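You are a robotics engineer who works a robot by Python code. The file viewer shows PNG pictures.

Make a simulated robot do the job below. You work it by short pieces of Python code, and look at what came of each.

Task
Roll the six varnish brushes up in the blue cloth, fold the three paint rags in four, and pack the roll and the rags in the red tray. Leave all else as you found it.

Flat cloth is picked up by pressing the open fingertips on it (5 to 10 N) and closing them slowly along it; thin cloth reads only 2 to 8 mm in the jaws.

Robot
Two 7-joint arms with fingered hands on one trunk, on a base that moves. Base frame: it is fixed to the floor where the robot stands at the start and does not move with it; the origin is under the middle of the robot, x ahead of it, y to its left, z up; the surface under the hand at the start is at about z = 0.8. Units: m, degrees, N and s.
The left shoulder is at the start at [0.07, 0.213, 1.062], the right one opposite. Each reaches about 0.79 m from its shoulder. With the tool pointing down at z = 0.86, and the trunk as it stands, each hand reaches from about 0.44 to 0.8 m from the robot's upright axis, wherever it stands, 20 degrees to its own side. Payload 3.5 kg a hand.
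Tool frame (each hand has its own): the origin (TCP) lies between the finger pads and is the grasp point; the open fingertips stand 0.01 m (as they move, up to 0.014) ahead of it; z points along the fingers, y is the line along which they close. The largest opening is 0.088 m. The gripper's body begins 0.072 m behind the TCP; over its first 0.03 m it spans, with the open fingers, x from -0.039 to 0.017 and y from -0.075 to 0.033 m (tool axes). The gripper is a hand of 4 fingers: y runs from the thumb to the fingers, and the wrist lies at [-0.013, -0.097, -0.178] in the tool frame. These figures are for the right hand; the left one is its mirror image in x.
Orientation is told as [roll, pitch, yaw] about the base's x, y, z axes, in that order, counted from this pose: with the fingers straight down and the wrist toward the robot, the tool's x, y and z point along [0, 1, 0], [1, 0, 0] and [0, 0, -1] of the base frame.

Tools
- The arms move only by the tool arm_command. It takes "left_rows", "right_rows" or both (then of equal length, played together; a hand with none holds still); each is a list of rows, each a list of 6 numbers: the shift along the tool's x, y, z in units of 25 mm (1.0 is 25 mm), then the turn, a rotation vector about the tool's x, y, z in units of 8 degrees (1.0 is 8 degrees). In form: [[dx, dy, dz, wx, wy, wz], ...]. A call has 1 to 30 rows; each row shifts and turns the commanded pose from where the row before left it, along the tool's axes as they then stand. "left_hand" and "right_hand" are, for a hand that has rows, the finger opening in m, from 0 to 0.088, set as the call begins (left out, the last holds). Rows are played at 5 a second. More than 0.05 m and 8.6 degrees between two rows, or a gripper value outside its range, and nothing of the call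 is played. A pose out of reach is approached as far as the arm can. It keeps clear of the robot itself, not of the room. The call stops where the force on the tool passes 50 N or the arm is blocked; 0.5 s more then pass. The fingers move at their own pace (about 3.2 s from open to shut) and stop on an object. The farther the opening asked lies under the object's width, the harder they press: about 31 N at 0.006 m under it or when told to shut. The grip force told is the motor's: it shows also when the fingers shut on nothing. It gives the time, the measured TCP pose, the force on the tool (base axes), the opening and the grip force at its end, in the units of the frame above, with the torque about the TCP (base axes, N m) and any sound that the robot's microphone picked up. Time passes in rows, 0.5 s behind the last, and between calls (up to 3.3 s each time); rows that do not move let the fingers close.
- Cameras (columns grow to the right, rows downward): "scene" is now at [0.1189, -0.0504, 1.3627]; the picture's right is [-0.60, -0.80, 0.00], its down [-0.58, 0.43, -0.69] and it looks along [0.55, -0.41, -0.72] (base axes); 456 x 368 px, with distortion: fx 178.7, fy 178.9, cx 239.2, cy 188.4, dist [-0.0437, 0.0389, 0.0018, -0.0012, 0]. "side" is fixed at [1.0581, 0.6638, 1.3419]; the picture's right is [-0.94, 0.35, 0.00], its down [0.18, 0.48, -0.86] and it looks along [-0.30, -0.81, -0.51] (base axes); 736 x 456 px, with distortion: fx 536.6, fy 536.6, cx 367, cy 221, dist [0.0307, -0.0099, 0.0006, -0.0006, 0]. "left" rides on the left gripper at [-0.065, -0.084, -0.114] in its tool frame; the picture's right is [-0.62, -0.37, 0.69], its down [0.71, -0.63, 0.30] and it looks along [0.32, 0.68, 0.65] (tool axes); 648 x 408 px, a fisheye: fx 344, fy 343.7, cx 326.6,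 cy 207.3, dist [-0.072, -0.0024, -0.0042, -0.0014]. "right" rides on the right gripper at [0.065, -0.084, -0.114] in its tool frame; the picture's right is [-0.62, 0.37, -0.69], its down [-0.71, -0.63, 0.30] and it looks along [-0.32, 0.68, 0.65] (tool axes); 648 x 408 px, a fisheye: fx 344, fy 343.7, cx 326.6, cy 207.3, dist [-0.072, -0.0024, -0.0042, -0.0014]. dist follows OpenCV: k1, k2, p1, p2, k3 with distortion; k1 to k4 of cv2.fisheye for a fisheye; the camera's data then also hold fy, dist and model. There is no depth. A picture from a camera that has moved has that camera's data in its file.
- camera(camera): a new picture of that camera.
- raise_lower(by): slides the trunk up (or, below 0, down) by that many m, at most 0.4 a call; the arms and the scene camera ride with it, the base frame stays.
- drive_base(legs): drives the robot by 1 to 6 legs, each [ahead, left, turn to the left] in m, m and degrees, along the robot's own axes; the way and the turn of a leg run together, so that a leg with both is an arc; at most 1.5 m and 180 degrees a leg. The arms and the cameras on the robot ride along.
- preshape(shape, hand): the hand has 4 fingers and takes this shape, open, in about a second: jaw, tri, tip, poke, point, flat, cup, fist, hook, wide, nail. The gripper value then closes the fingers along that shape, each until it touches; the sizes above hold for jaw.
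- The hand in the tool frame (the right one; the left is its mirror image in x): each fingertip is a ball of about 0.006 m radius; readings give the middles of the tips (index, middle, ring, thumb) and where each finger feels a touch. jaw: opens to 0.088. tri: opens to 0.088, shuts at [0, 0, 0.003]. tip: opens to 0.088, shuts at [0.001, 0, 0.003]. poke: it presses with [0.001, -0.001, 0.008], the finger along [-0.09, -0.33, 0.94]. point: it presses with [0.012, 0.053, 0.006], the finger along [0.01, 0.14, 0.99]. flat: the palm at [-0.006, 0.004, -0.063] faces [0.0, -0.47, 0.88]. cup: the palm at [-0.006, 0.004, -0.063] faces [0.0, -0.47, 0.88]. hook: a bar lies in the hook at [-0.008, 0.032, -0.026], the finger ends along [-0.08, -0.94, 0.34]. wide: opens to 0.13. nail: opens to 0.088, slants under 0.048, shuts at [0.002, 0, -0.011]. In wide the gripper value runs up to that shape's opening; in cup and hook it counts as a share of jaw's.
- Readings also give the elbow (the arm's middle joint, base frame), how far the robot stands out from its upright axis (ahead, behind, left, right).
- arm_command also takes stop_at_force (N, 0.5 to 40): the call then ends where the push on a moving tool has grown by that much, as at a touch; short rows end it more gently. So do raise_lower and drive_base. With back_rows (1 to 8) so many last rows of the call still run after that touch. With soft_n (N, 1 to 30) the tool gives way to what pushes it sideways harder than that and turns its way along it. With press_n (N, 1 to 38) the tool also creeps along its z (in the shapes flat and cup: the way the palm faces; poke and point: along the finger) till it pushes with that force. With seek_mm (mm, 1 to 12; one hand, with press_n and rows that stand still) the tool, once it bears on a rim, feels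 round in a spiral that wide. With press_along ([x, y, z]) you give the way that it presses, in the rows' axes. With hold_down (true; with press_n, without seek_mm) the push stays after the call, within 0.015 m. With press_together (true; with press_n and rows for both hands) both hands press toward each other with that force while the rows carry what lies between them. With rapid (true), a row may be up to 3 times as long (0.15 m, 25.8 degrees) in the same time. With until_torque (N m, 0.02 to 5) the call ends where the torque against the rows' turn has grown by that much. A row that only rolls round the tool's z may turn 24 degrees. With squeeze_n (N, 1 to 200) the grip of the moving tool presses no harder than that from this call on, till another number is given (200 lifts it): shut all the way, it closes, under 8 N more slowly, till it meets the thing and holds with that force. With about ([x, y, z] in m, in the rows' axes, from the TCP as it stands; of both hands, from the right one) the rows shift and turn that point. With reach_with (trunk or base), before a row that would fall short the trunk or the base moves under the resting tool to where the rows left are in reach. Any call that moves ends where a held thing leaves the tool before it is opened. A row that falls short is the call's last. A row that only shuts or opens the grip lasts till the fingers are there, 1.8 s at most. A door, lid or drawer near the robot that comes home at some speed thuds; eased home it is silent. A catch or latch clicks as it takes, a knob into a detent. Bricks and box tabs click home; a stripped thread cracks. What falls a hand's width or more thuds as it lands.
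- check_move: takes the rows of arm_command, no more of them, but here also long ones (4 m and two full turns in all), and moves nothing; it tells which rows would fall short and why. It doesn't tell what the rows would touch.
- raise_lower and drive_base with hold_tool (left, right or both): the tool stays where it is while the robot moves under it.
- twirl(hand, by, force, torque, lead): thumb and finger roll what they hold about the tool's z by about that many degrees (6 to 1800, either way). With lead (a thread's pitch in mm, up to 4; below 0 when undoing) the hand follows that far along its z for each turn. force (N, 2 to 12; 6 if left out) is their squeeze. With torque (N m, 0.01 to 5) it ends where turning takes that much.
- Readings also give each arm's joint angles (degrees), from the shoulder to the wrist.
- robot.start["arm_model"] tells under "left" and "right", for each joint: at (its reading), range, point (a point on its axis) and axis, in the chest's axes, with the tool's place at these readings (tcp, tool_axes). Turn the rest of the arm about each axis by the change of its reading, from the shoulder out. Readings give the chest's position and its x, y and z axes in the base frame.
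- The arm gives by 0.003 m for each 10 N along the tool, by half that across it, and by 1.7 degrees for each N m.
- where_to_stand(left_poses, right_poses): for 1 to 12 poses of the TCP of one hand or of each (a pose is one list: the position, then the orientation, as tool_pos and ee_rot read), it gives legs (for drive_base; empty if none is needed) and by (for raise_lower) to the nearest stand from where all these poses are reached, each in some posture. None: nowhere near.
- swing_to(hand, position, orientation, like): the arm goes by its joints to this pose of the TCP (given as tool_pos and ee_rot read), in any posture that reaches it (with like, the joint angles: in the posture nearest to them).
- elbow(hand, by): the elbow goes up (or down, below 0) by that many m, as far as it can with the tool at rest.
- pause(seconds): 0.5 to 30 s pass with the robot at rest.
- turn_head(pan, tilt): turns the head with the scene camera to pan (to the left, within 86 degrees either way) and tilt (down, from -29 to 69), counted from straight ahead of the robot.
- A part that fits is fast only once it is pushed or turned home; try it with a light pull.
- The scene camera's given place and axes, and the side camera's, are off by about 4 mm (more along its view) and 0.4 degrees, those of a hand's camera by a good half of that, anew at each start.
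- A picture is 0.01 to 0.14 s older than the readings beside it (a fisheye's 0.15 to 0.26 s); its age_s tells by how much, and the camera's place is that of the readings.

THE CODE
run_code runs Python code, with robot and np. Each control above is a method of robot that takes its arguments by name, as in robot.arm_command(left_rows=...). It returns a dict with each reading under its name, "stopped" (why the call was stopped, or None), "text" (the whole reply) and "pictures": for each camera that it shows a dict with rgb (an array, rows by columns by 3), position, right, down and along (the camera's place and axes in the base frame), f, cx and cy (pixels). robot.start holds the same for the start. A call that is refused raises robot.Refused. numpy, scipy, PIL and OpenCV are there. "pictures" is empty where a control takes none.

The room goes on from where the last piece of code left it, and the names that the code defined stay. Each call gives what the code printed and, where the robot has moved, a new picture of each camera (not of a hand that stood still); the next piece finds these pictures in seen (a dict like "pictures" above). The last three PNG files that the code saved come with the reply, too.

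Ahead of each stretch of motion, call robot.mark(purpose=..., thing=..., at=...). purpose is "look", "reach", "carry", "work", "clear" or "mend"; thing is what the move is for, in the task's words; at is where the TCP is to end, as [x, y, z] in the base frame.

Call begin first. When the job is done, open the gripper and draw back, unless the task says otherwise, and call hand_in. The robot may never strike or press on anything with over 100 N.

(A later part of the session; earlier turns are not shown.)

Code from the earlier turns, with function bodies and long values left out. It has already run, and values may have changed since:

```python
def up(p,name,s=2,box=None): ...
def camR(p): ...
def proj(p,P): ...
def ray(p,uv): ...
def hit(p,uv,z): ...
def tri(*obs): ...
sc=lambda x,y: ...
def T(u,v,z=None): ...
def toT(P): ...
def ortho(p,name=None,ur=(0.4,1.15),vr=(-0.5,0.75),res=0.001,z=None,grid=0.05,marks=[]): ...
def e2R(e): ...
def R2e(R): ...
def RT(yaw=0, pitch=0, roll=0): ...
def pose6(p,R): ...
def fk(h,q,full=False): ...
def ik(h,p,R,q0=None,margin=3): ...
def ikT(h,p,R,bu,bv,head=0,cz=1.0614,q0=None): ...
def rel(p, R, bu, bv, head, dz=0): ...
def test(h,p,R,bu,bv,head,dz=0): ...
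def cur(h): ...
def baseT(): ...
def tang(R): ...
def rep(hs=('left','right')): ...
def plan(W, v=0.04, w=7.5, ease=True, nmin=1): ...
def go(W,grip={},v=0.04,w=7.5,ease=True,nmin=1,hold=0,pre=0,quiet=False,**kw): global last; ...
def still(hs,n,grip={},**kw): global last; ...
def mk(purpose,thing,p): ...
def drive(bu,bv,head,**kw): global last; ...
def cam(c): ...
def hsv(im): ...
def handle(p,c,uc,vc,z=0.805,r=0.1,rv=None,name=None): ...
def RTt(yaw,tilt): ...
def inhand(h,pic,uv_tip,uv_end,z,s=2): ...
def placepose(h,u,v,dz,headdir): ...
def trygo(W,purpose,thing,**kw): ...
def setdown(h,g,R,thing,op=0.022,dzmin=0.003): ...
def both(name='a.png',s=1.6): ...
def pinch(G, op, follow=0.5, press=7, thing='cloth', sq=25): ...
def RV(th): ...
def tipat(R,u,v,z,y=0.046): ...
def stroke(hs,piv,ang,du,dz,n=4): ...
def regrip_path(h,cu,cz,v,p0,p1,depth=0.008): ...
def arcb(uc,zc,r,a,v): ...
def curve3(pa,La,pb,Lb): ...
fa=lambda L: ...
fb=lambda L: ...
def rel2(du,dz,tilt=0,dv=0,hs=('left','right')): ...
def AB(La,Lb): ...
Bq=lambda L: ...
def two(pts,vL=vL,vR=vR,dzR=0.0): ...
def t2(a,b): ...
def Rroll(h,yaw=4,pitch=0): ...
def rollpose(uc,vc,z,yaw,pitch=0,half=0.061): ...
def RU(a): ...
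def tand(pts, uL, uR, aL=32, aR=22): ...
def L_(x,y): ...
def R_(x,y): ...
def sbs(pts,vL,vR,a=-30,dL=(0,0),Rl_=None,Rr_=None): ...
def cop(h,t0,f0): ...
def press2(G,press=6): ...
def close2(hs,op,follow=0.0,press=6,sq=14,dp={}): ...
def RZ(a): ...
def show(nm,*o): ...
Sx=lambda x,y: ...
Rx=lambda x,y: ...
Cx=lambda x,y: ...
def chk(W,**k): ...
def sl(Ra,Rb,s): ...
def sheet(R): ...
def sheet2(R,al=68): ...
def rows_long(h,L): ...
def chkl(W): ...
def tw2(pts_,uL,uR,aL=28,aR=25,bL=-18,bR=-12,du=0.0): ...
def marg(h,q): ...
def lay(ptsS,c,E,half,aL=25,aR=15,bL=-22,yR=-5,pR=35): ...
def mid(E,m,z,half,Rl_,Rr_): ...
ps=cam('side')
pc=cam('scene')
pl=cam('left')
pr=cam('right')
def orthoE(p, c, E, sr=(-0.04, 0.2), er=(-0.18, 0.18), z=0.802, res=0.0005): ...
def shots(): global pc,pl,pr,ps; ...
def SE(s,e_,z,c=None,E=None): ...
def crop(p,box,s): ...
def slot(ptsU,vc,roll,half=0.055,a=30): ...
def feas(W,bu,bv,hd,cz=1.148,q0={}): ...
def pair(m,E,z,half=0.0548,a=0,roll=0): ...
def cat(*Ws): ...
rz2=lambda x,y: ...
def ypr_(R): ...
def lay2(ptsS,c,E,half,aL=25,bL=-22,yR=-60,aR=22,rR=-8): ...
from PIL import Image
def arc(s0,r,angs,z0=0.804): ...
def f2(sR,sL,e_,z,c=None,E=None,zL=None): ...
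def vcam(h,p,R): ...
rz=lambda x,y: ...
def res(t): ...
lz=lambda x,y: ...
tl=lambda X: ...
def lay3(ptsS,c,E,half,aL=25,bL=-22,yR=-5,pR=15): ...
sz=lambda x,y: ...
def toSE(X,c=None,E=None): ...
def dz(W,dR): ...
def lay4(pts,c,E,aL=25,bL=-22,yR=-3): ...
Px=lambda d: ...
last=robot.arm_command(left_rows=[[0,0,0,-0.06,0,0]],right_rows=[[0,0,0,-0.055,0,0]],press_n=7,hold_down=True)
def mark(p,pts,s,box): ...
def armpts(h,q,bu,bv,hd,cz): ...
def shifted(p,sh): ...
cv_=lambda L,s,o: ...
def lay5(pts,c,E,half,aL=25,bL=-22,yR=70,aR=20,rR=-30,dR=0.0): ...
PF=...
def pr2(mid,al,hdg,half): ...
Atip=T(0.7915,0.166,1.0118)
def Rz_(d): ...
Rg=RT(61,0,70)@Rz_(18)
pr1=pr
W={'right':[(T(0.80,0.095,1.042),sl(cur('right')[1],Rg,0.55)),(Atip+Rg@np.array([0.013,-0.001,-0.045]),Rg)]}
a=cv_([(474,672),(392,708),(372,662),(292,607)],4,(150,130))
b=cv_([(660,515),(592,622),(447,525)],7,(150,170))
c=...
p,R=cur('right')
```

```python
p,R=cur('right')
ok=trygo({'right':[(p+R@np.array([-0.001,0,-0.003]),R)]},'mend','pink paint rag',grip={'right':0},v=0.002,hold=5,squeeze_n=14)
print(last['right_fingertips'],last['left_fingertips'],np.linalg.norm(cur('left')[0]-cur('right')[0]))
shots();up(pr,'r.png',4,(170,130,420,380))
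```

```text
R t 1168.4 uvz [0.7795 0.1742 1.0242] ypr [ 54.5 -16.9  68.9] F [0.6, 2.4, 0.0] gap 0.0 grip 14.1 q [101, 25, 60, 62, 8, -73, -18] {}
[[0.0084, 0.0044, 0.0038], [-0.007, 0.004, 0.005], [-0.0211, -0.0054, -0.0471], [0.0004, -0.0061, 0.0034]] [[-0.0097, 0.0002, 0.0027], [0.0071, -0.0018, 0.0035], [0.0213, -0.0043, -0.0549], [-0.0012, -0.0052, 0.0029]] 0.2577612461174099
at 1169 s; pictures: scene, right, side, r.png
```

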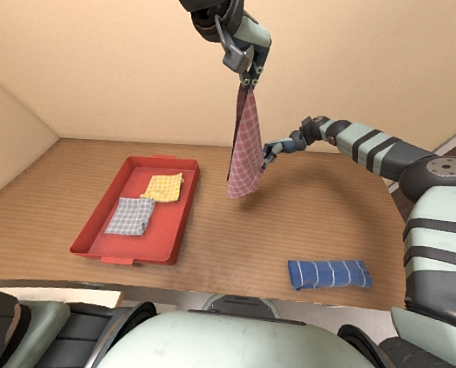

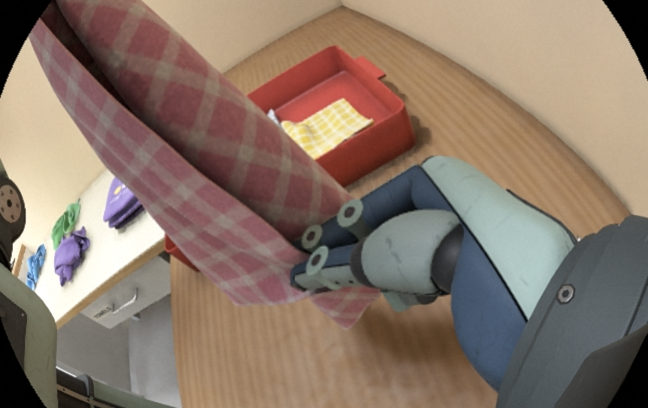

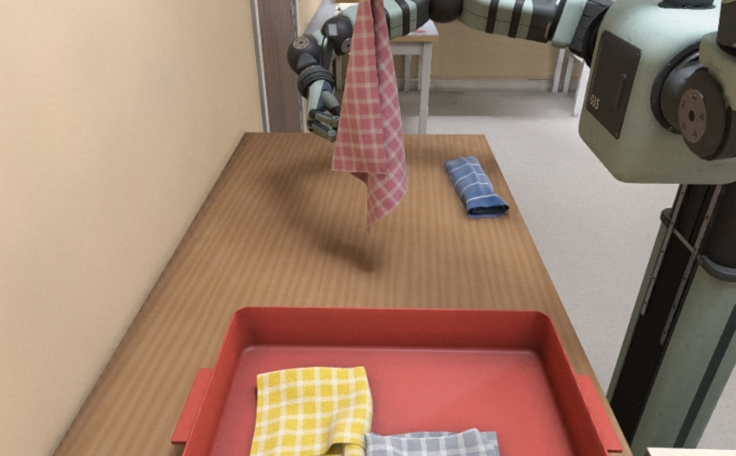

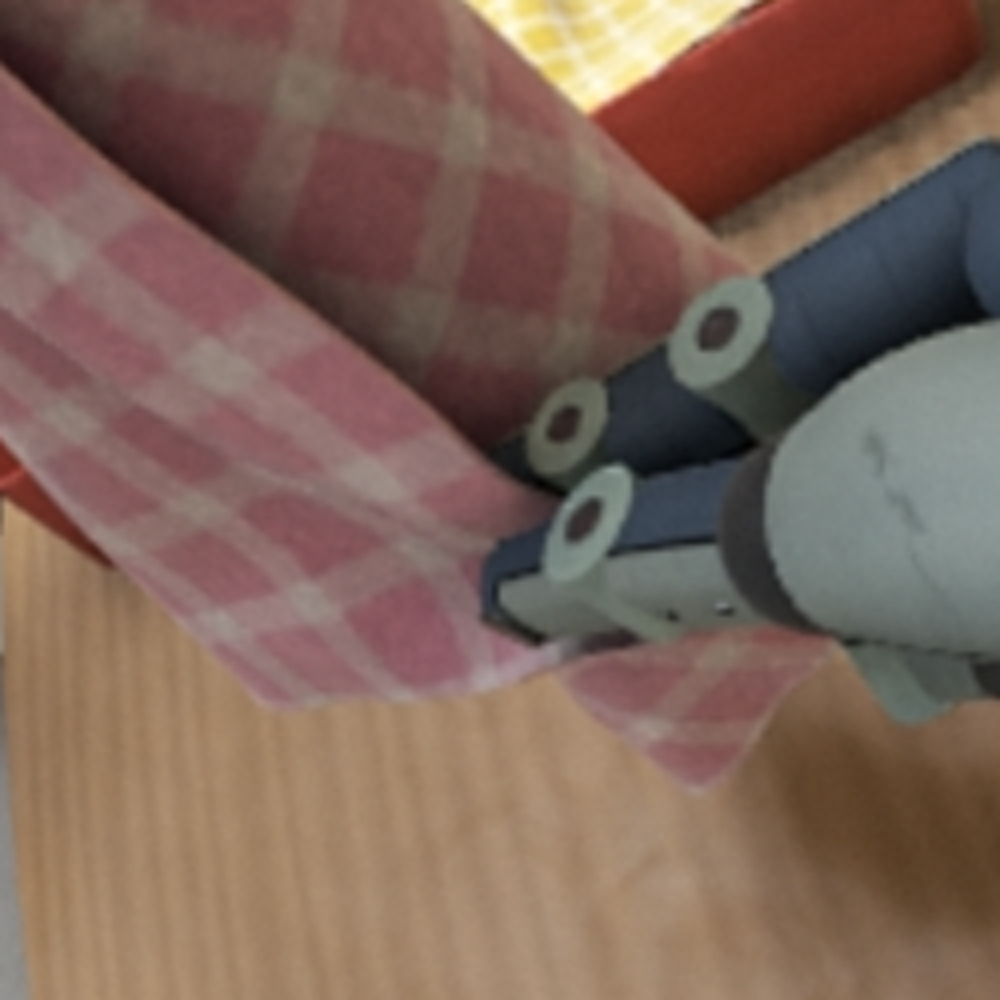

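```python
cG=(0.835,0.19);EG=60
A=pr2((0.79,0.19,1.15),-50,85,0.125);B=pr2((0.83,0.178,1.135),-25,70,0.1245)
Wf=lay2([(-0.05,1.105,0)]+PF[1:],cG,EG,0.1245,rR=-14)
RL0,RR0=cur('left')[1],cur('right')[1];RL1,RR1=Wf['left'][0][1],Wf['right'][0][1]
Ws={'left':[(A[0],sl(RL0,RL1,0.35)),(B[0],sl(RL0,RL1,0.68))],'right':[(A[1],sl(RR0,RR1,0.35)),(B[1],sl(RR0,RR1,0.68))]}
r=chkl(cat(Ws,Wf));print(r)
if r[0]:
    ok=trygo(cat(Ws,{h:Wf[h][:1] for h in Wf}),'work','pink paint rag, spread it',v=0.02,w=6,hold=2)
    print(last['left_fingertips'],last['right_fingertips'])
    shots();both()
    up(ps,'side_z.png',5,(230,20,420,280))
    up(pc,'scene_z.png',8,(200,90,330,210))
```

```text
(True, '')
L t 1174.2 uvz [0.9409 0.2716 1.105 ] ypr [-30.2   0.4  21.7] F [-1.2, -1.3, -0.2] gap 0.0 grip 14.5 q [135, -4, 32, 64, 33, -24, -46] {}
R t 1174.2 uvz [0.816  0.0575 1.1041] ypr [  0.2  -0.3 -13.7] F [0.4, 1.5, -0.4] gap 0.0 grip 13.9 q [154, 7, 34, 101, 46, -17, -13] {}
[[-0.0093, 0.0012, 0.0032], [0.0071, -0.0018, 0.0035], [0.0213, -0.0043, -0.0549], [-0.0012, -0.0052, 0.0029]] [[0.0093, 0.0041, 0.0038], [-0.009, 0.0005, 0.0027], [-0.0218, -0.0044, -0.0545], [0.0006, -0.0019, 0.0027]]
at 1176 s; pictures: scene, right, left, side, a.png, side_z.png, scene_z.png
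```

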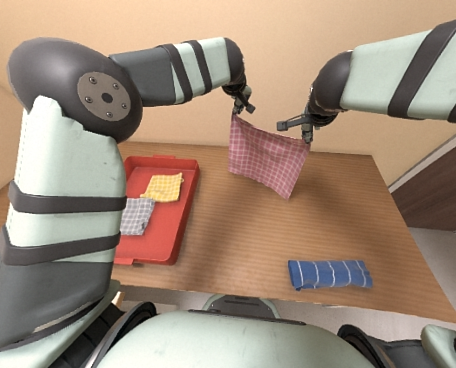

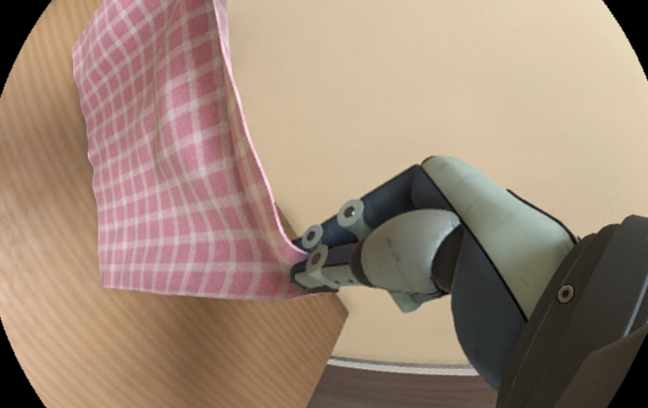

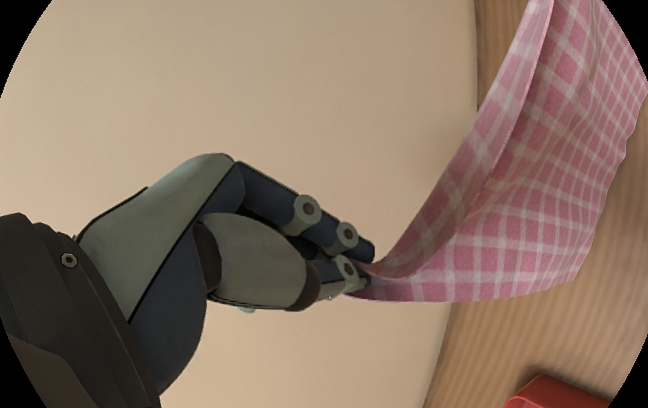

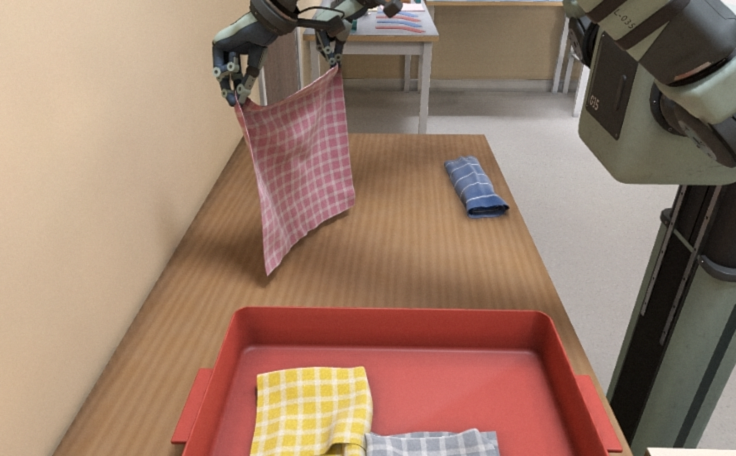

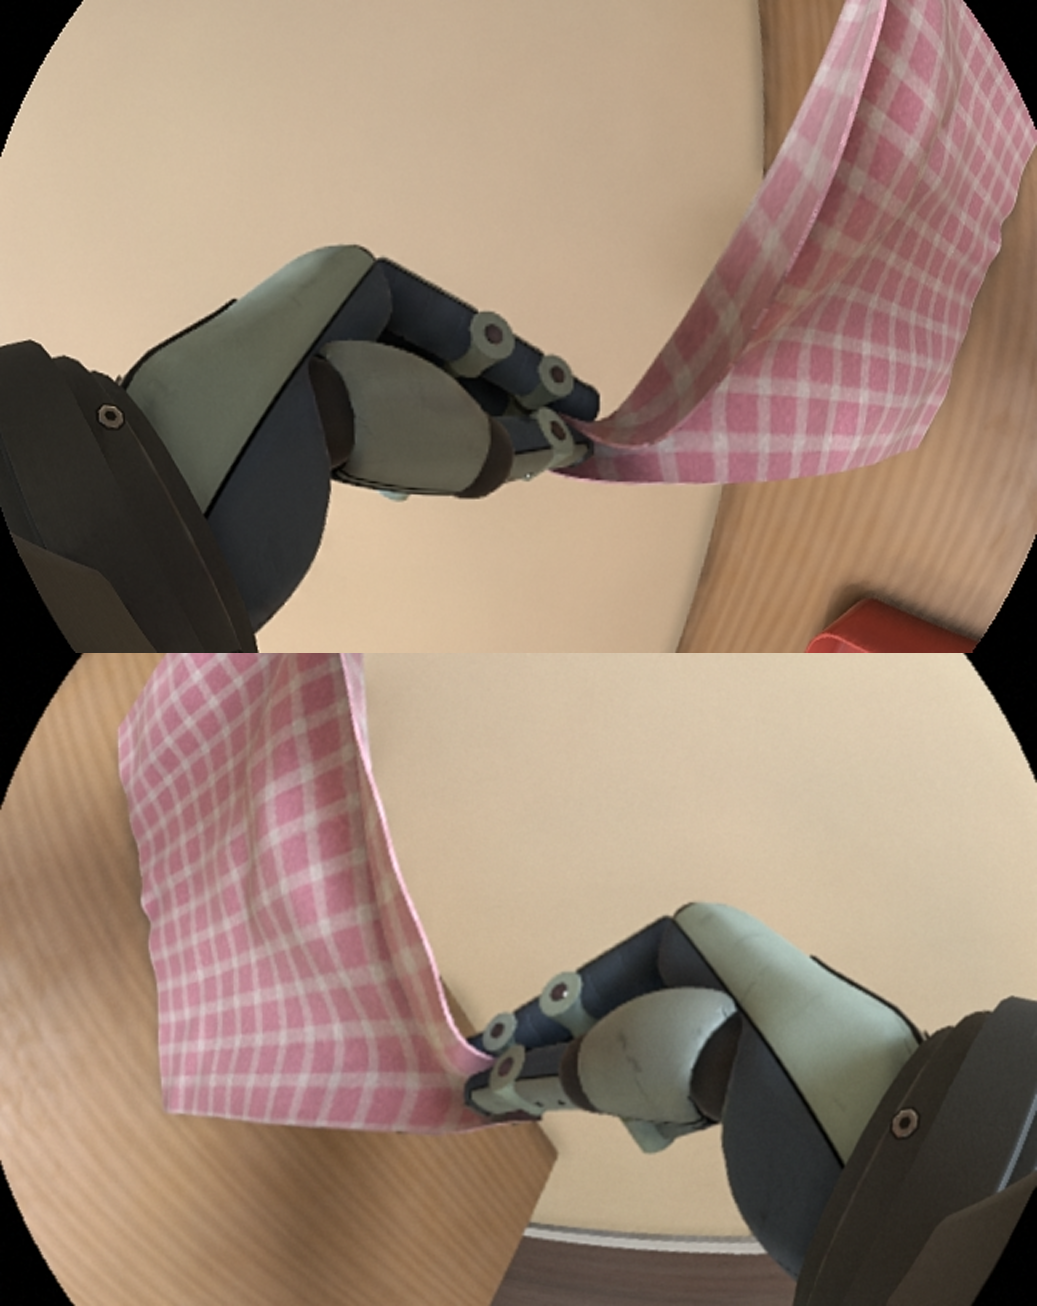

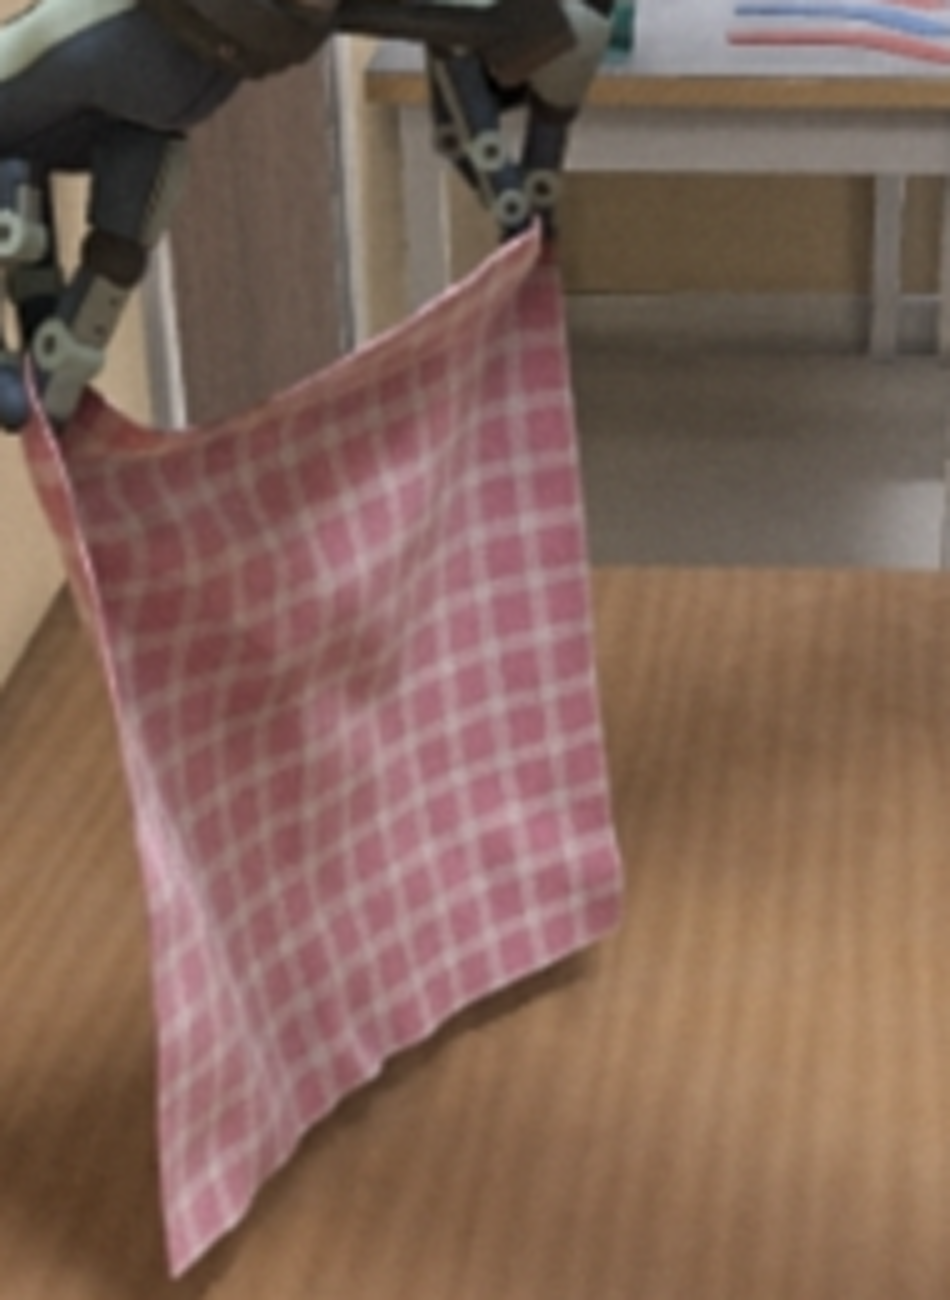

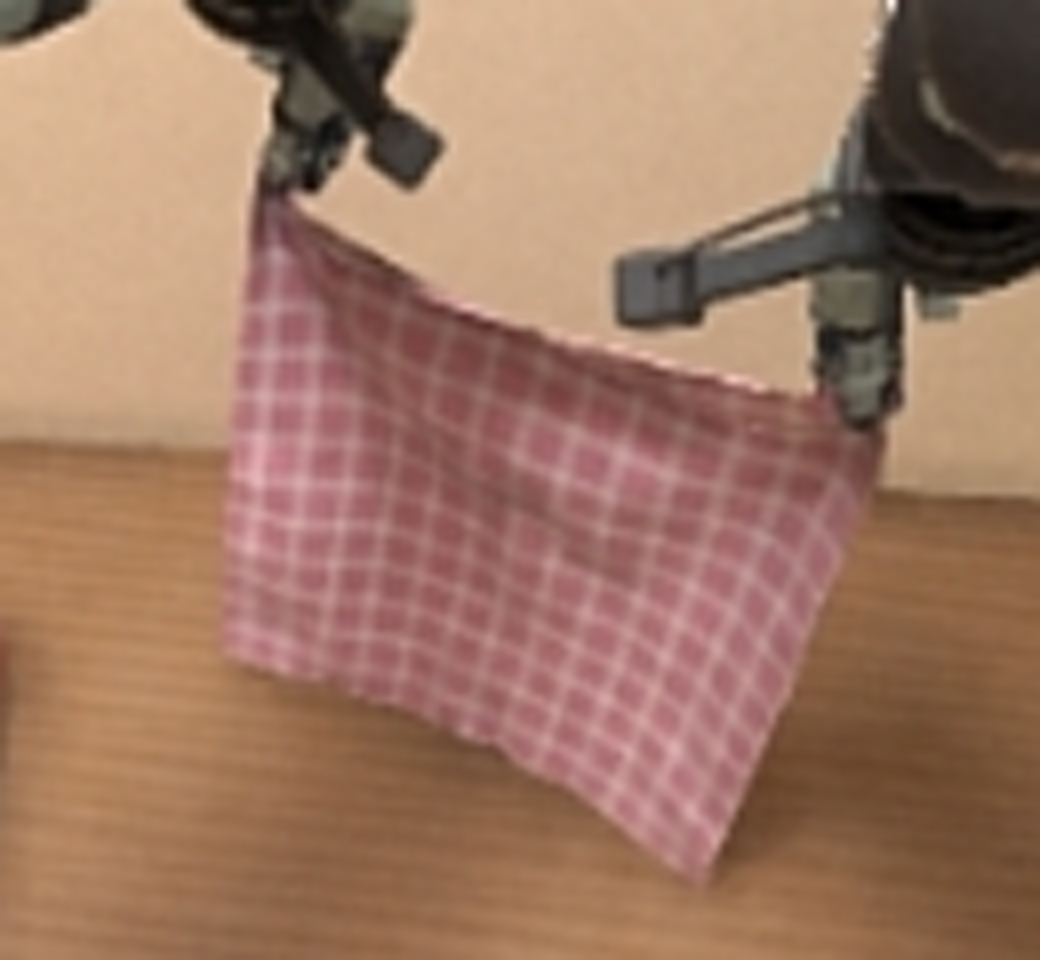

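```python
Cs=cv_([(175,1278),(615,928),(380,1072)],5,(230,20));Cc=cv_([(228,657),(705,887),(490,745)],8,(200,90))
for nm,obs in (('C',((ps,Cs[0]),(pl,L_(919,446)))),('C',((ps,Cs[0]),(pc,Cc[0]))),('C',((ps,Cs[0]),(pr,R_(119,730)))),('B',((ps,Cs[1]),(pr,R_(166,1111)))),('B',((ps,Cs[1]),(pc,Cc[1]))),('m',((ps,Cs[2]),(pl,L_(1000,250)))),('m',((ps,Cs[2]),(pr,R_(143,908))))):
    X,e=tri(*obs);print(nm,toSE(X),np.round(e,4))
```

```text
C [-0.0129  0.1448  0.8276] [0.003 0.003]
C [-0.0135  0.1421  0.8214] [0.0064 0.0064]
C [-0.0207  0.1414  0.8235] [0.0004 0.0004]
B [-0.0359 -0.1472  0.813 ] [0.0002 0.0002]
B [-0.0322 -0.1463  0.8122] [0.0032 0.0032]
m [-0.0395  0.0051  0.8234] [0.0004 0.0004]
m [-0.0474 -0.0035  0.8165] [0.0004 0.0004]
at 1176 s; pictures: none, as the robot has not moved
```

```python
P1=[(-0.054,1.085,0),(-0.014,1.078,0),(0.028,1.063,0),(0.068,1.038,0),(0.108,0.998,0),(0.140,0.958,0),(0.150,0.938,0)]
W=dz(lay2(P1,cG,EG,0.128,rR=-14),0.009)
ok=trygo(W,'work','pink paint rag, first fold',v=[0.009]+[0.015]*6)
print(last['left_fingertips'],last['right_fingertips'])
shots();both()
ims=[orthoE(p,cG,EG,sr=(-0.07,0.19),er=(-0.18,0.18)) for p in (pl,pr,ps)]
Image.fromarray(np.hstack(ims)).save('o.png')
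up(ps,'side_z.png',5,(230,110,450,320))
```

```text
L t 1180.4 uvz [0.7669 0.3775 0.9388] ypr [-29.6  -0.3  22.2] F [-2.9, -2.3, -0.2] gap 0.0 grip 13.6 q [140, 16, 26, 126, 29, 24, -36] {}
R t 1180.4 uvz [0.6419 0.154  0.946 ] ypr [ -0.1   0.5 -14.2] F [1.5, 2.1, -0.5] gap 0.0 grip 14.1 q [144, -13, 58, 134, 60, 3, 41] {}
[[-0.0093, 0.0012, 0.0032], [0.0071, -0.0018, 0.0035], [0.0213, -0.0043, -0.0549], [-0.0012, -0.0052, 0.0029]] [[0.0093, 0.0041, 0.0038], [-0.009, 0.0005, 0.0027], [-0.0218, -0.0044, -0.0545], [0.0006, -0.0019, 0.0027]]
at 1180 s; pictures: scene, right, left, side, a.png, o.png, side_z.png
```

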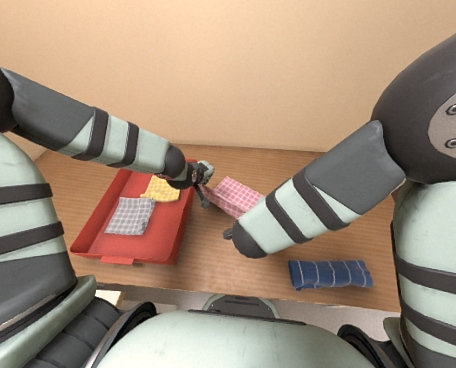

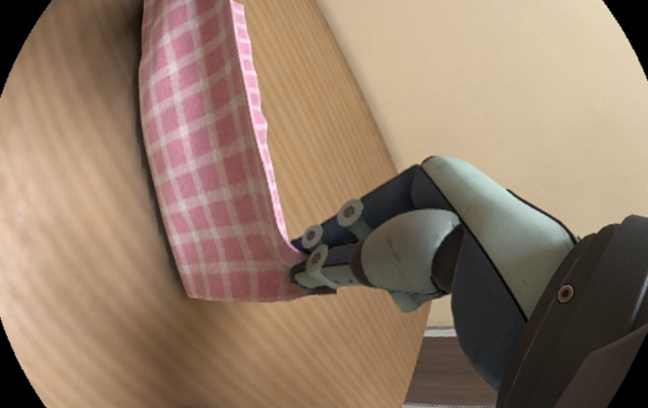

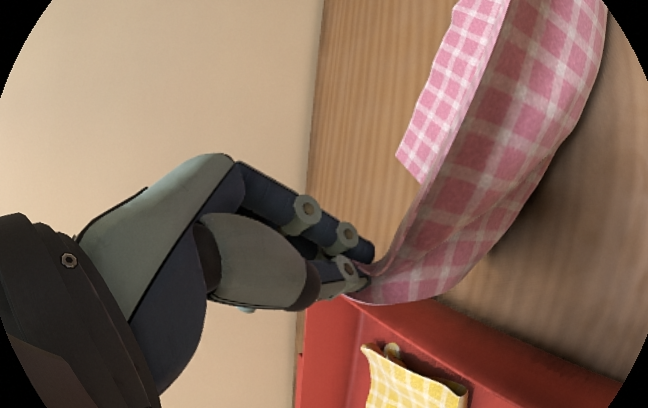

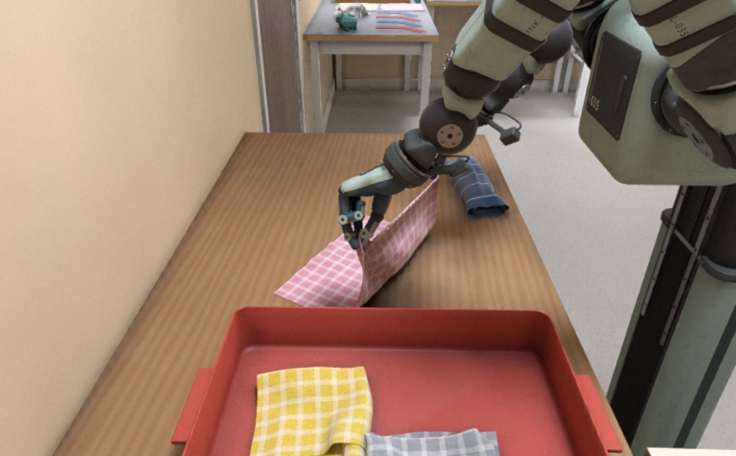

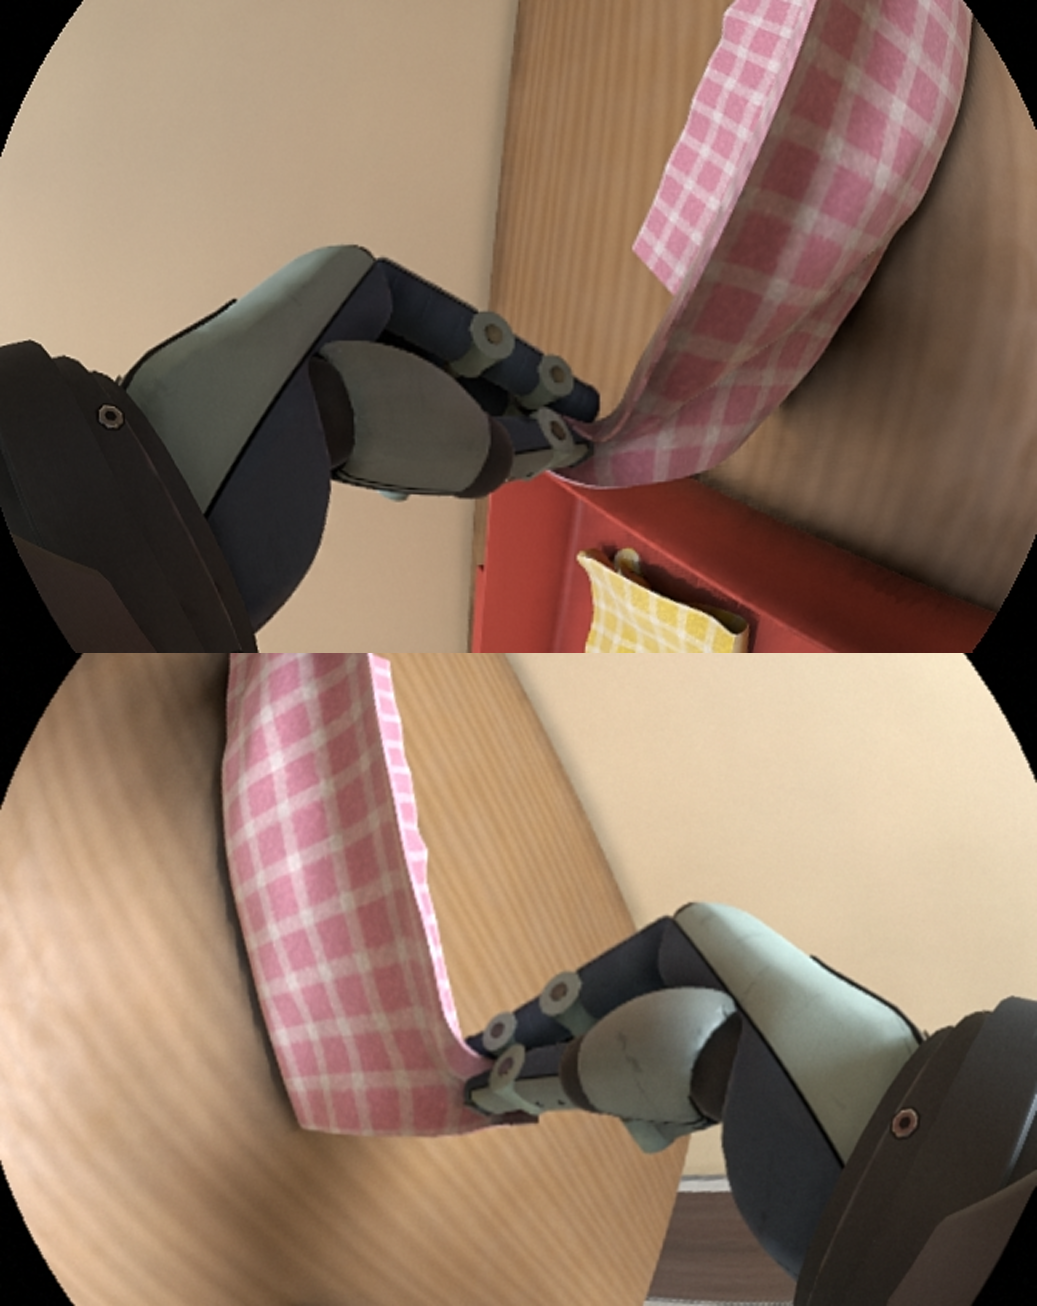

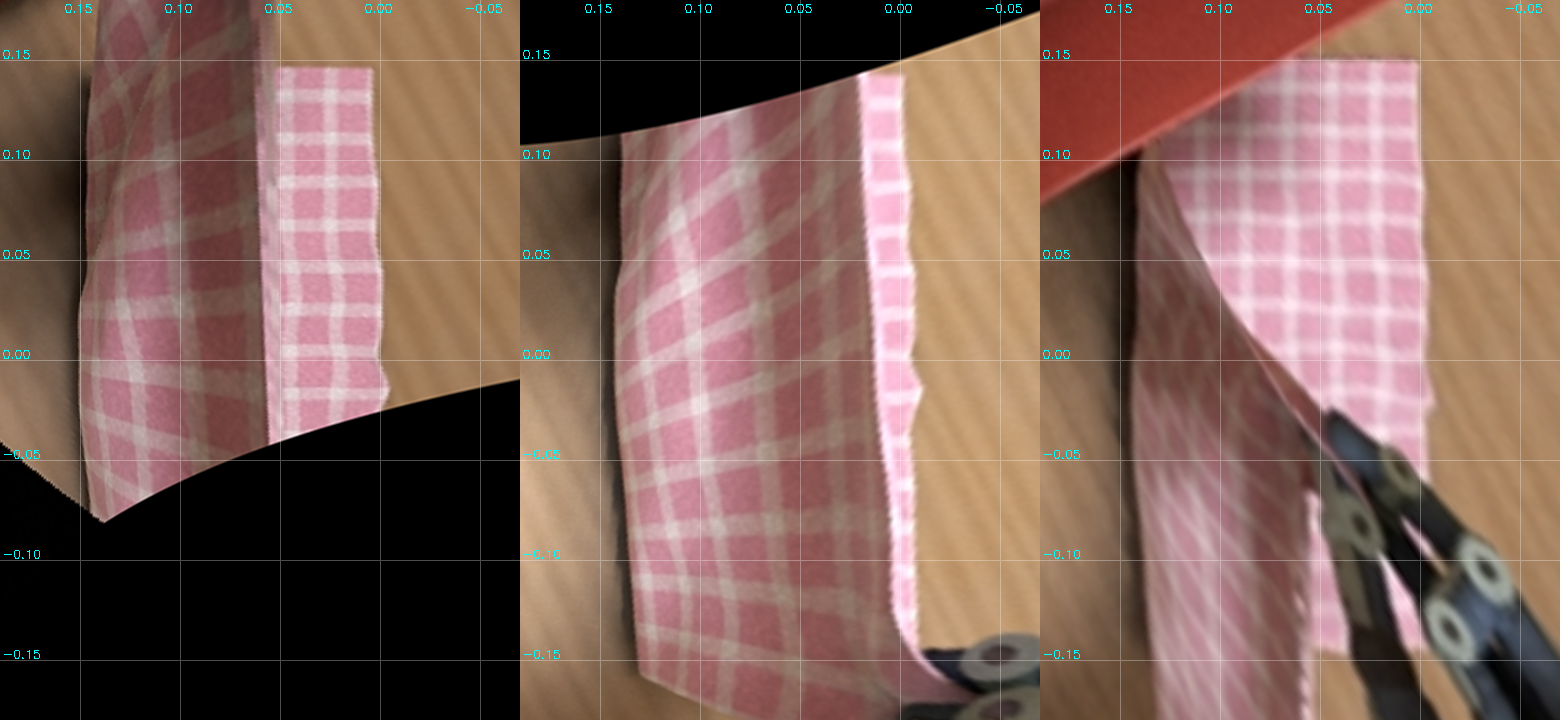

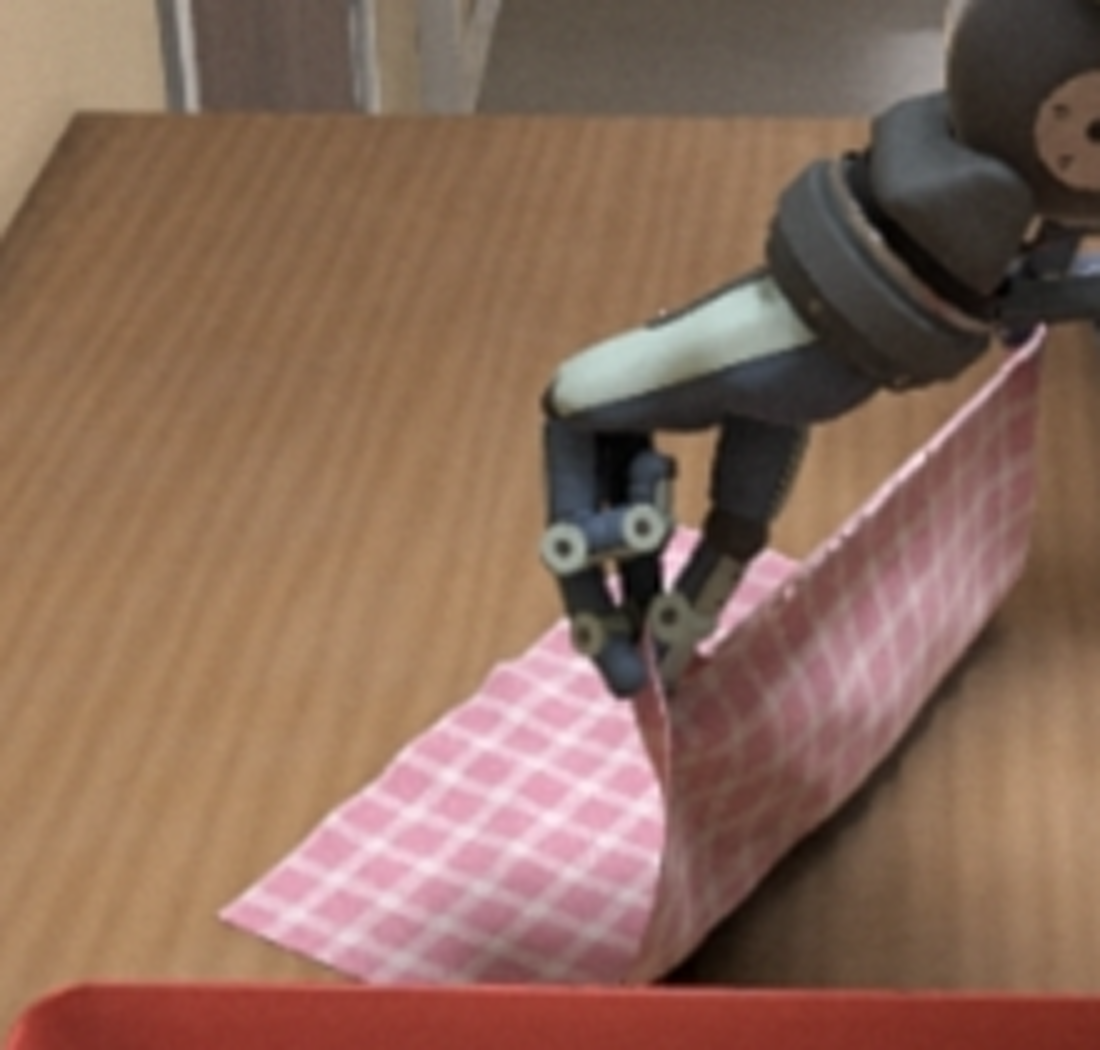

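```python
def lay6(P,half,rR=-14):
    W={'left':[],'right':[]}
    for sL,sR,zL,zR,k in P:
        W['left']+=lay2([(sL,zL,k)],cG,EG,half,rR=rR)['left'];W['right']+=lay2([(sR,zR,k)],cG,EG,half,rR=rR)['right']
    return W
P=[(0.159,0.154,0.932,0.940,0.1),(0.140,0.134,0.930,0.938,0.3),(0.112,0.103,0.922,0.929,0.5),(0.080,0.069,0.899,0.904,0.7),(0.055,0.042,0.864,0.867,0.9),(0.042,0.029,0.826,0.826,1)]
W=lay6(P,0.1265);print(chkl(W))
ok=trygo(W,'work','pink paint rag, first fold',v=0.013)
print(last['left_fingertips'],last['right_fingertips'])
shots();both()
ims=[orthoE(p,cG,EG,sr=(-0.05,0.19),er=(-0.18,0.18),z=0.804) for p in (pl,pr,ps)]
Image.fromarray(np.hstack(ims)).save('o.png')
up(ps,'side_z.png',5,(230,170,450,320))
```

```text
(True, '')
L t 1184.1 uvz [0.8624 0.3191 0.8261] ypr [-30.2 -25.2  21.7] F [-2.1, -2.1, -0.5] gap 0.0 grip 13.9 q [109, -9, 24, 68, 34, -18, -46] {}
R t 1184.1 uvz [0.7461 0.0937 0.8253] ypr [  0.1 -22.1 -14.1] F [0.6, 1.7, 0.3] gap 0.0 grip 14.1 q [118, -1, 33, 98, 43, -5, -4] {}
[[-0.0093, 0.0012, 0.0032], [0.0071, -0.0018, 0.0035], [0.0213, -0.0043, -0.0549], [-0.0012, -0.0052, 0.0029]] [[0.0093, 0.0041, 0.0038], [-0.0091, -0.0004, 0.0032], [-0.0218, -0.0044, -0.0545], [0.0006, -0.0019, 0.0027]]
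at 1184 s; pictures: scene, right, left, side, a.png, o.png, side_z.png
```

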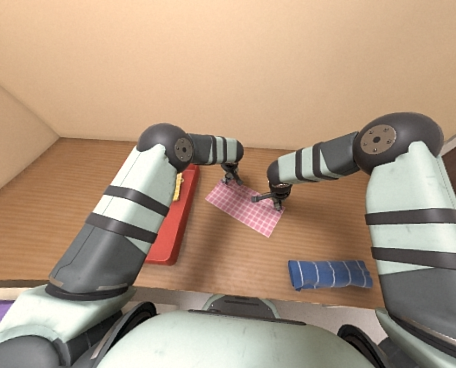

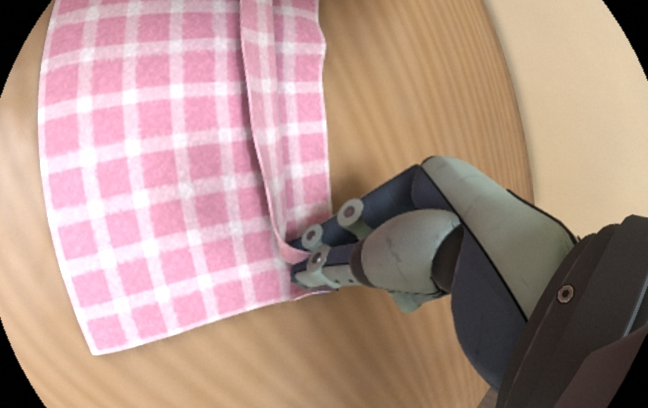

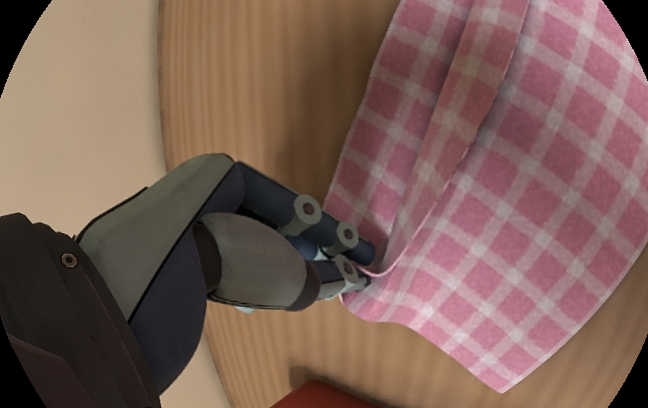

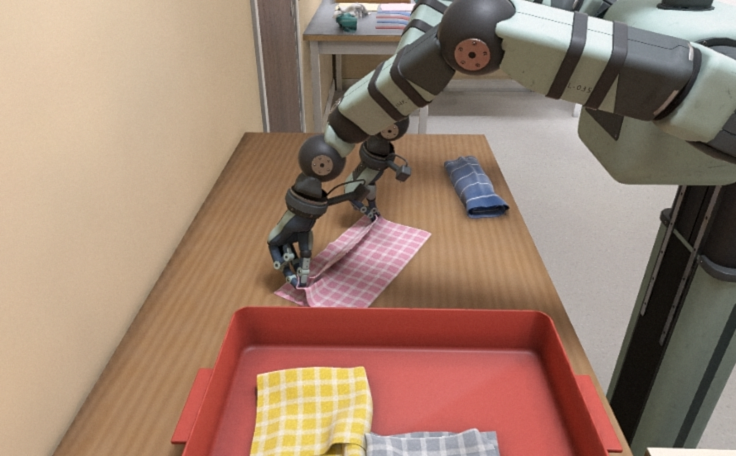

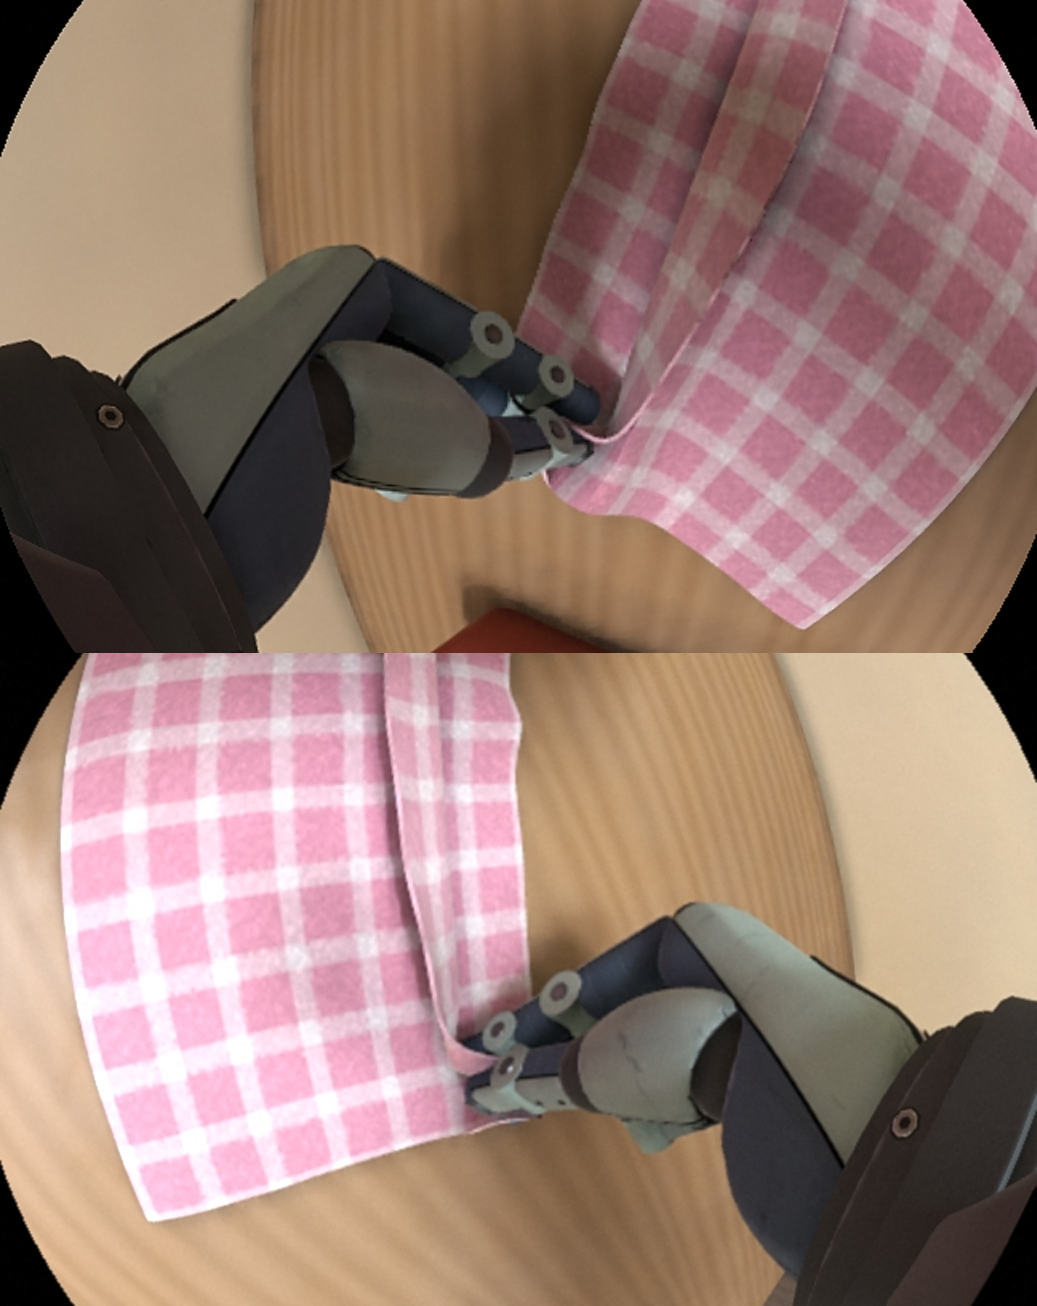

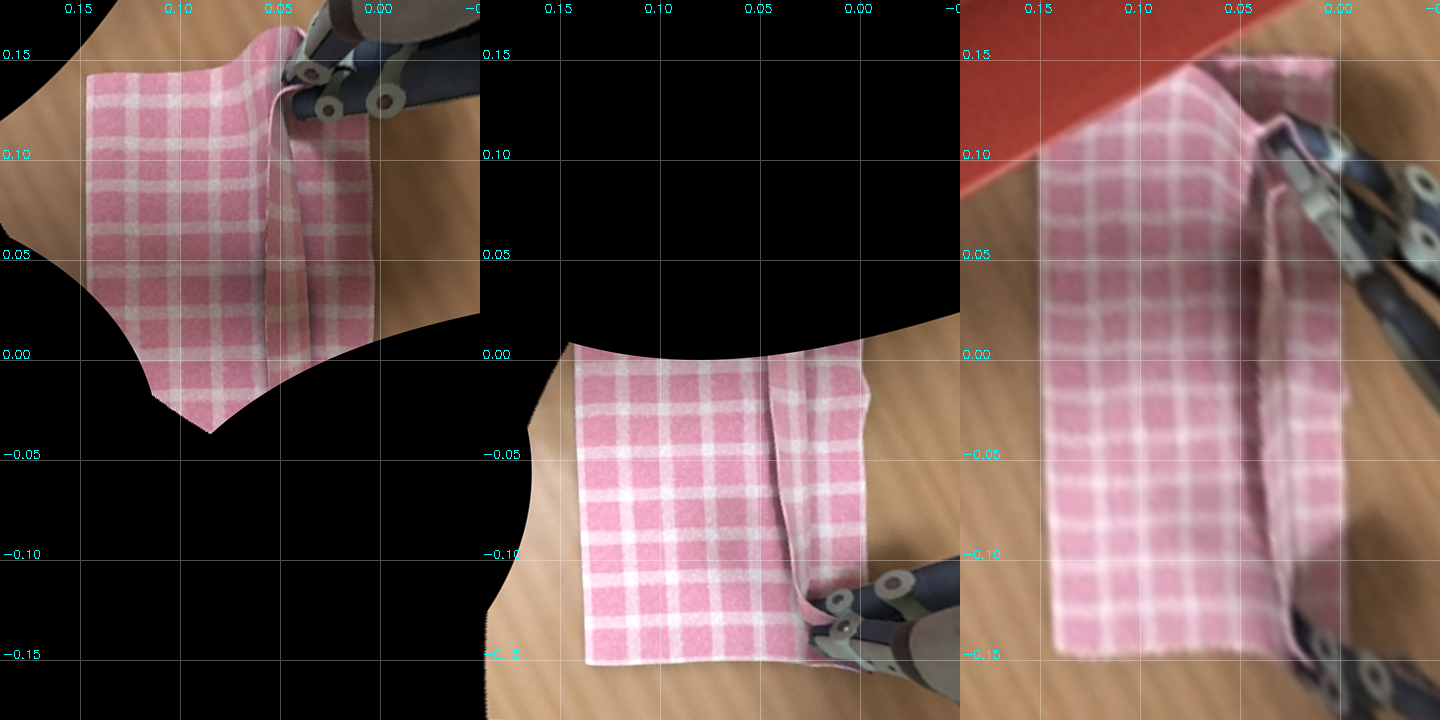

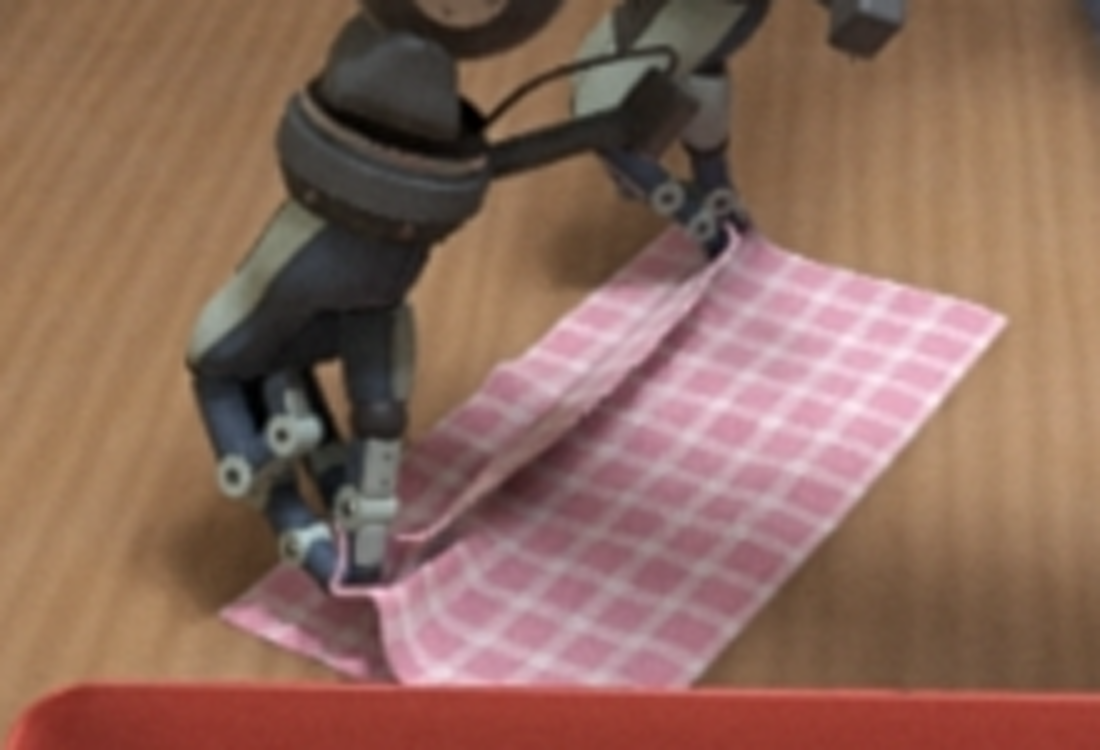

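```python
def hold2(sL,sR,z,half,aL,aR,bL,rR):
    return {'left':lay2([(sL,z,1)],cG,EG,half,aL=aL,bL=bL)['left'],'right':lay2([(sR,z,1)],cG,EG,half,aR=aR,rR=rR)['right']}
for aL,bL in ((40,-22),(50,-22),(40,-10),(35,0),(40,0),(50,-10),(60,-22)):
    print(aL,bL,chkl({'left':hold2(0.042,0.029,0.829,0.127,aL,aL,bL,0)['left']}))
for aR,rR in ((45,0),(55,5),(60,10)):
    print(aR,rR,chkl({'right':hold2(0.042,0.029,0.829,0.127,40,aR,0,rR)['right']}))
print(last['trunk travel left (down, up)'],last['stands out'])
X=show('lip',(pl,L_(770,205)),(ps,cv_([(490,470)],5,(230,170))[0]));print(toSE(X))
c=curve3(pl,[L_(690,345),L_(770,205),L_(835,40)],ps,cv_([(420,540),(470,500),(520,455),(600,390),(700,280)],5,(230,170)));print([toSE(T(*x[:3])) for x in c],c[:,3])
```

```text
40 -22 (True, '')
50 -22 (True, '')
40 -10 (True, '')
35 0 (True, '')
40 0 (True, '')
50 -10 (False, 'left hand would fall short: row 1 (row 1: the arm is stretched; short by 0.001 m and 5.0 degrees; no clear posture reaches the last pose from here; it does with the base 0.1 m ahead and 0.0 to the lef')
60 -22 (False, 'left hand would fall short: row 1 (row 1: the arm is stretched; short by 0.002 m and 10.0 degrees; no clear posture reaches the last pose from here; it does with the base 0.1 m ahead and 0.0 to the le')
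45 0 (True, '')
55 5 (True, '')
60 10 (True, '')
[-0.711, 0.129] [0.65, 0.26, 0.27, 0.28]
lip [0.8151 0.2568 0.8131] [0.0105 0.0105]
[0.0507 0.0479 0.8131]
[array([0.0643, 0.0716, 0.8379]), array([0.0654, 0.0385, 0.839 ]), array([0.0629, 0.0039, 0.8363])] [0.     0.0005 0.0002]
at 1184 s; pictures: scene, side
```

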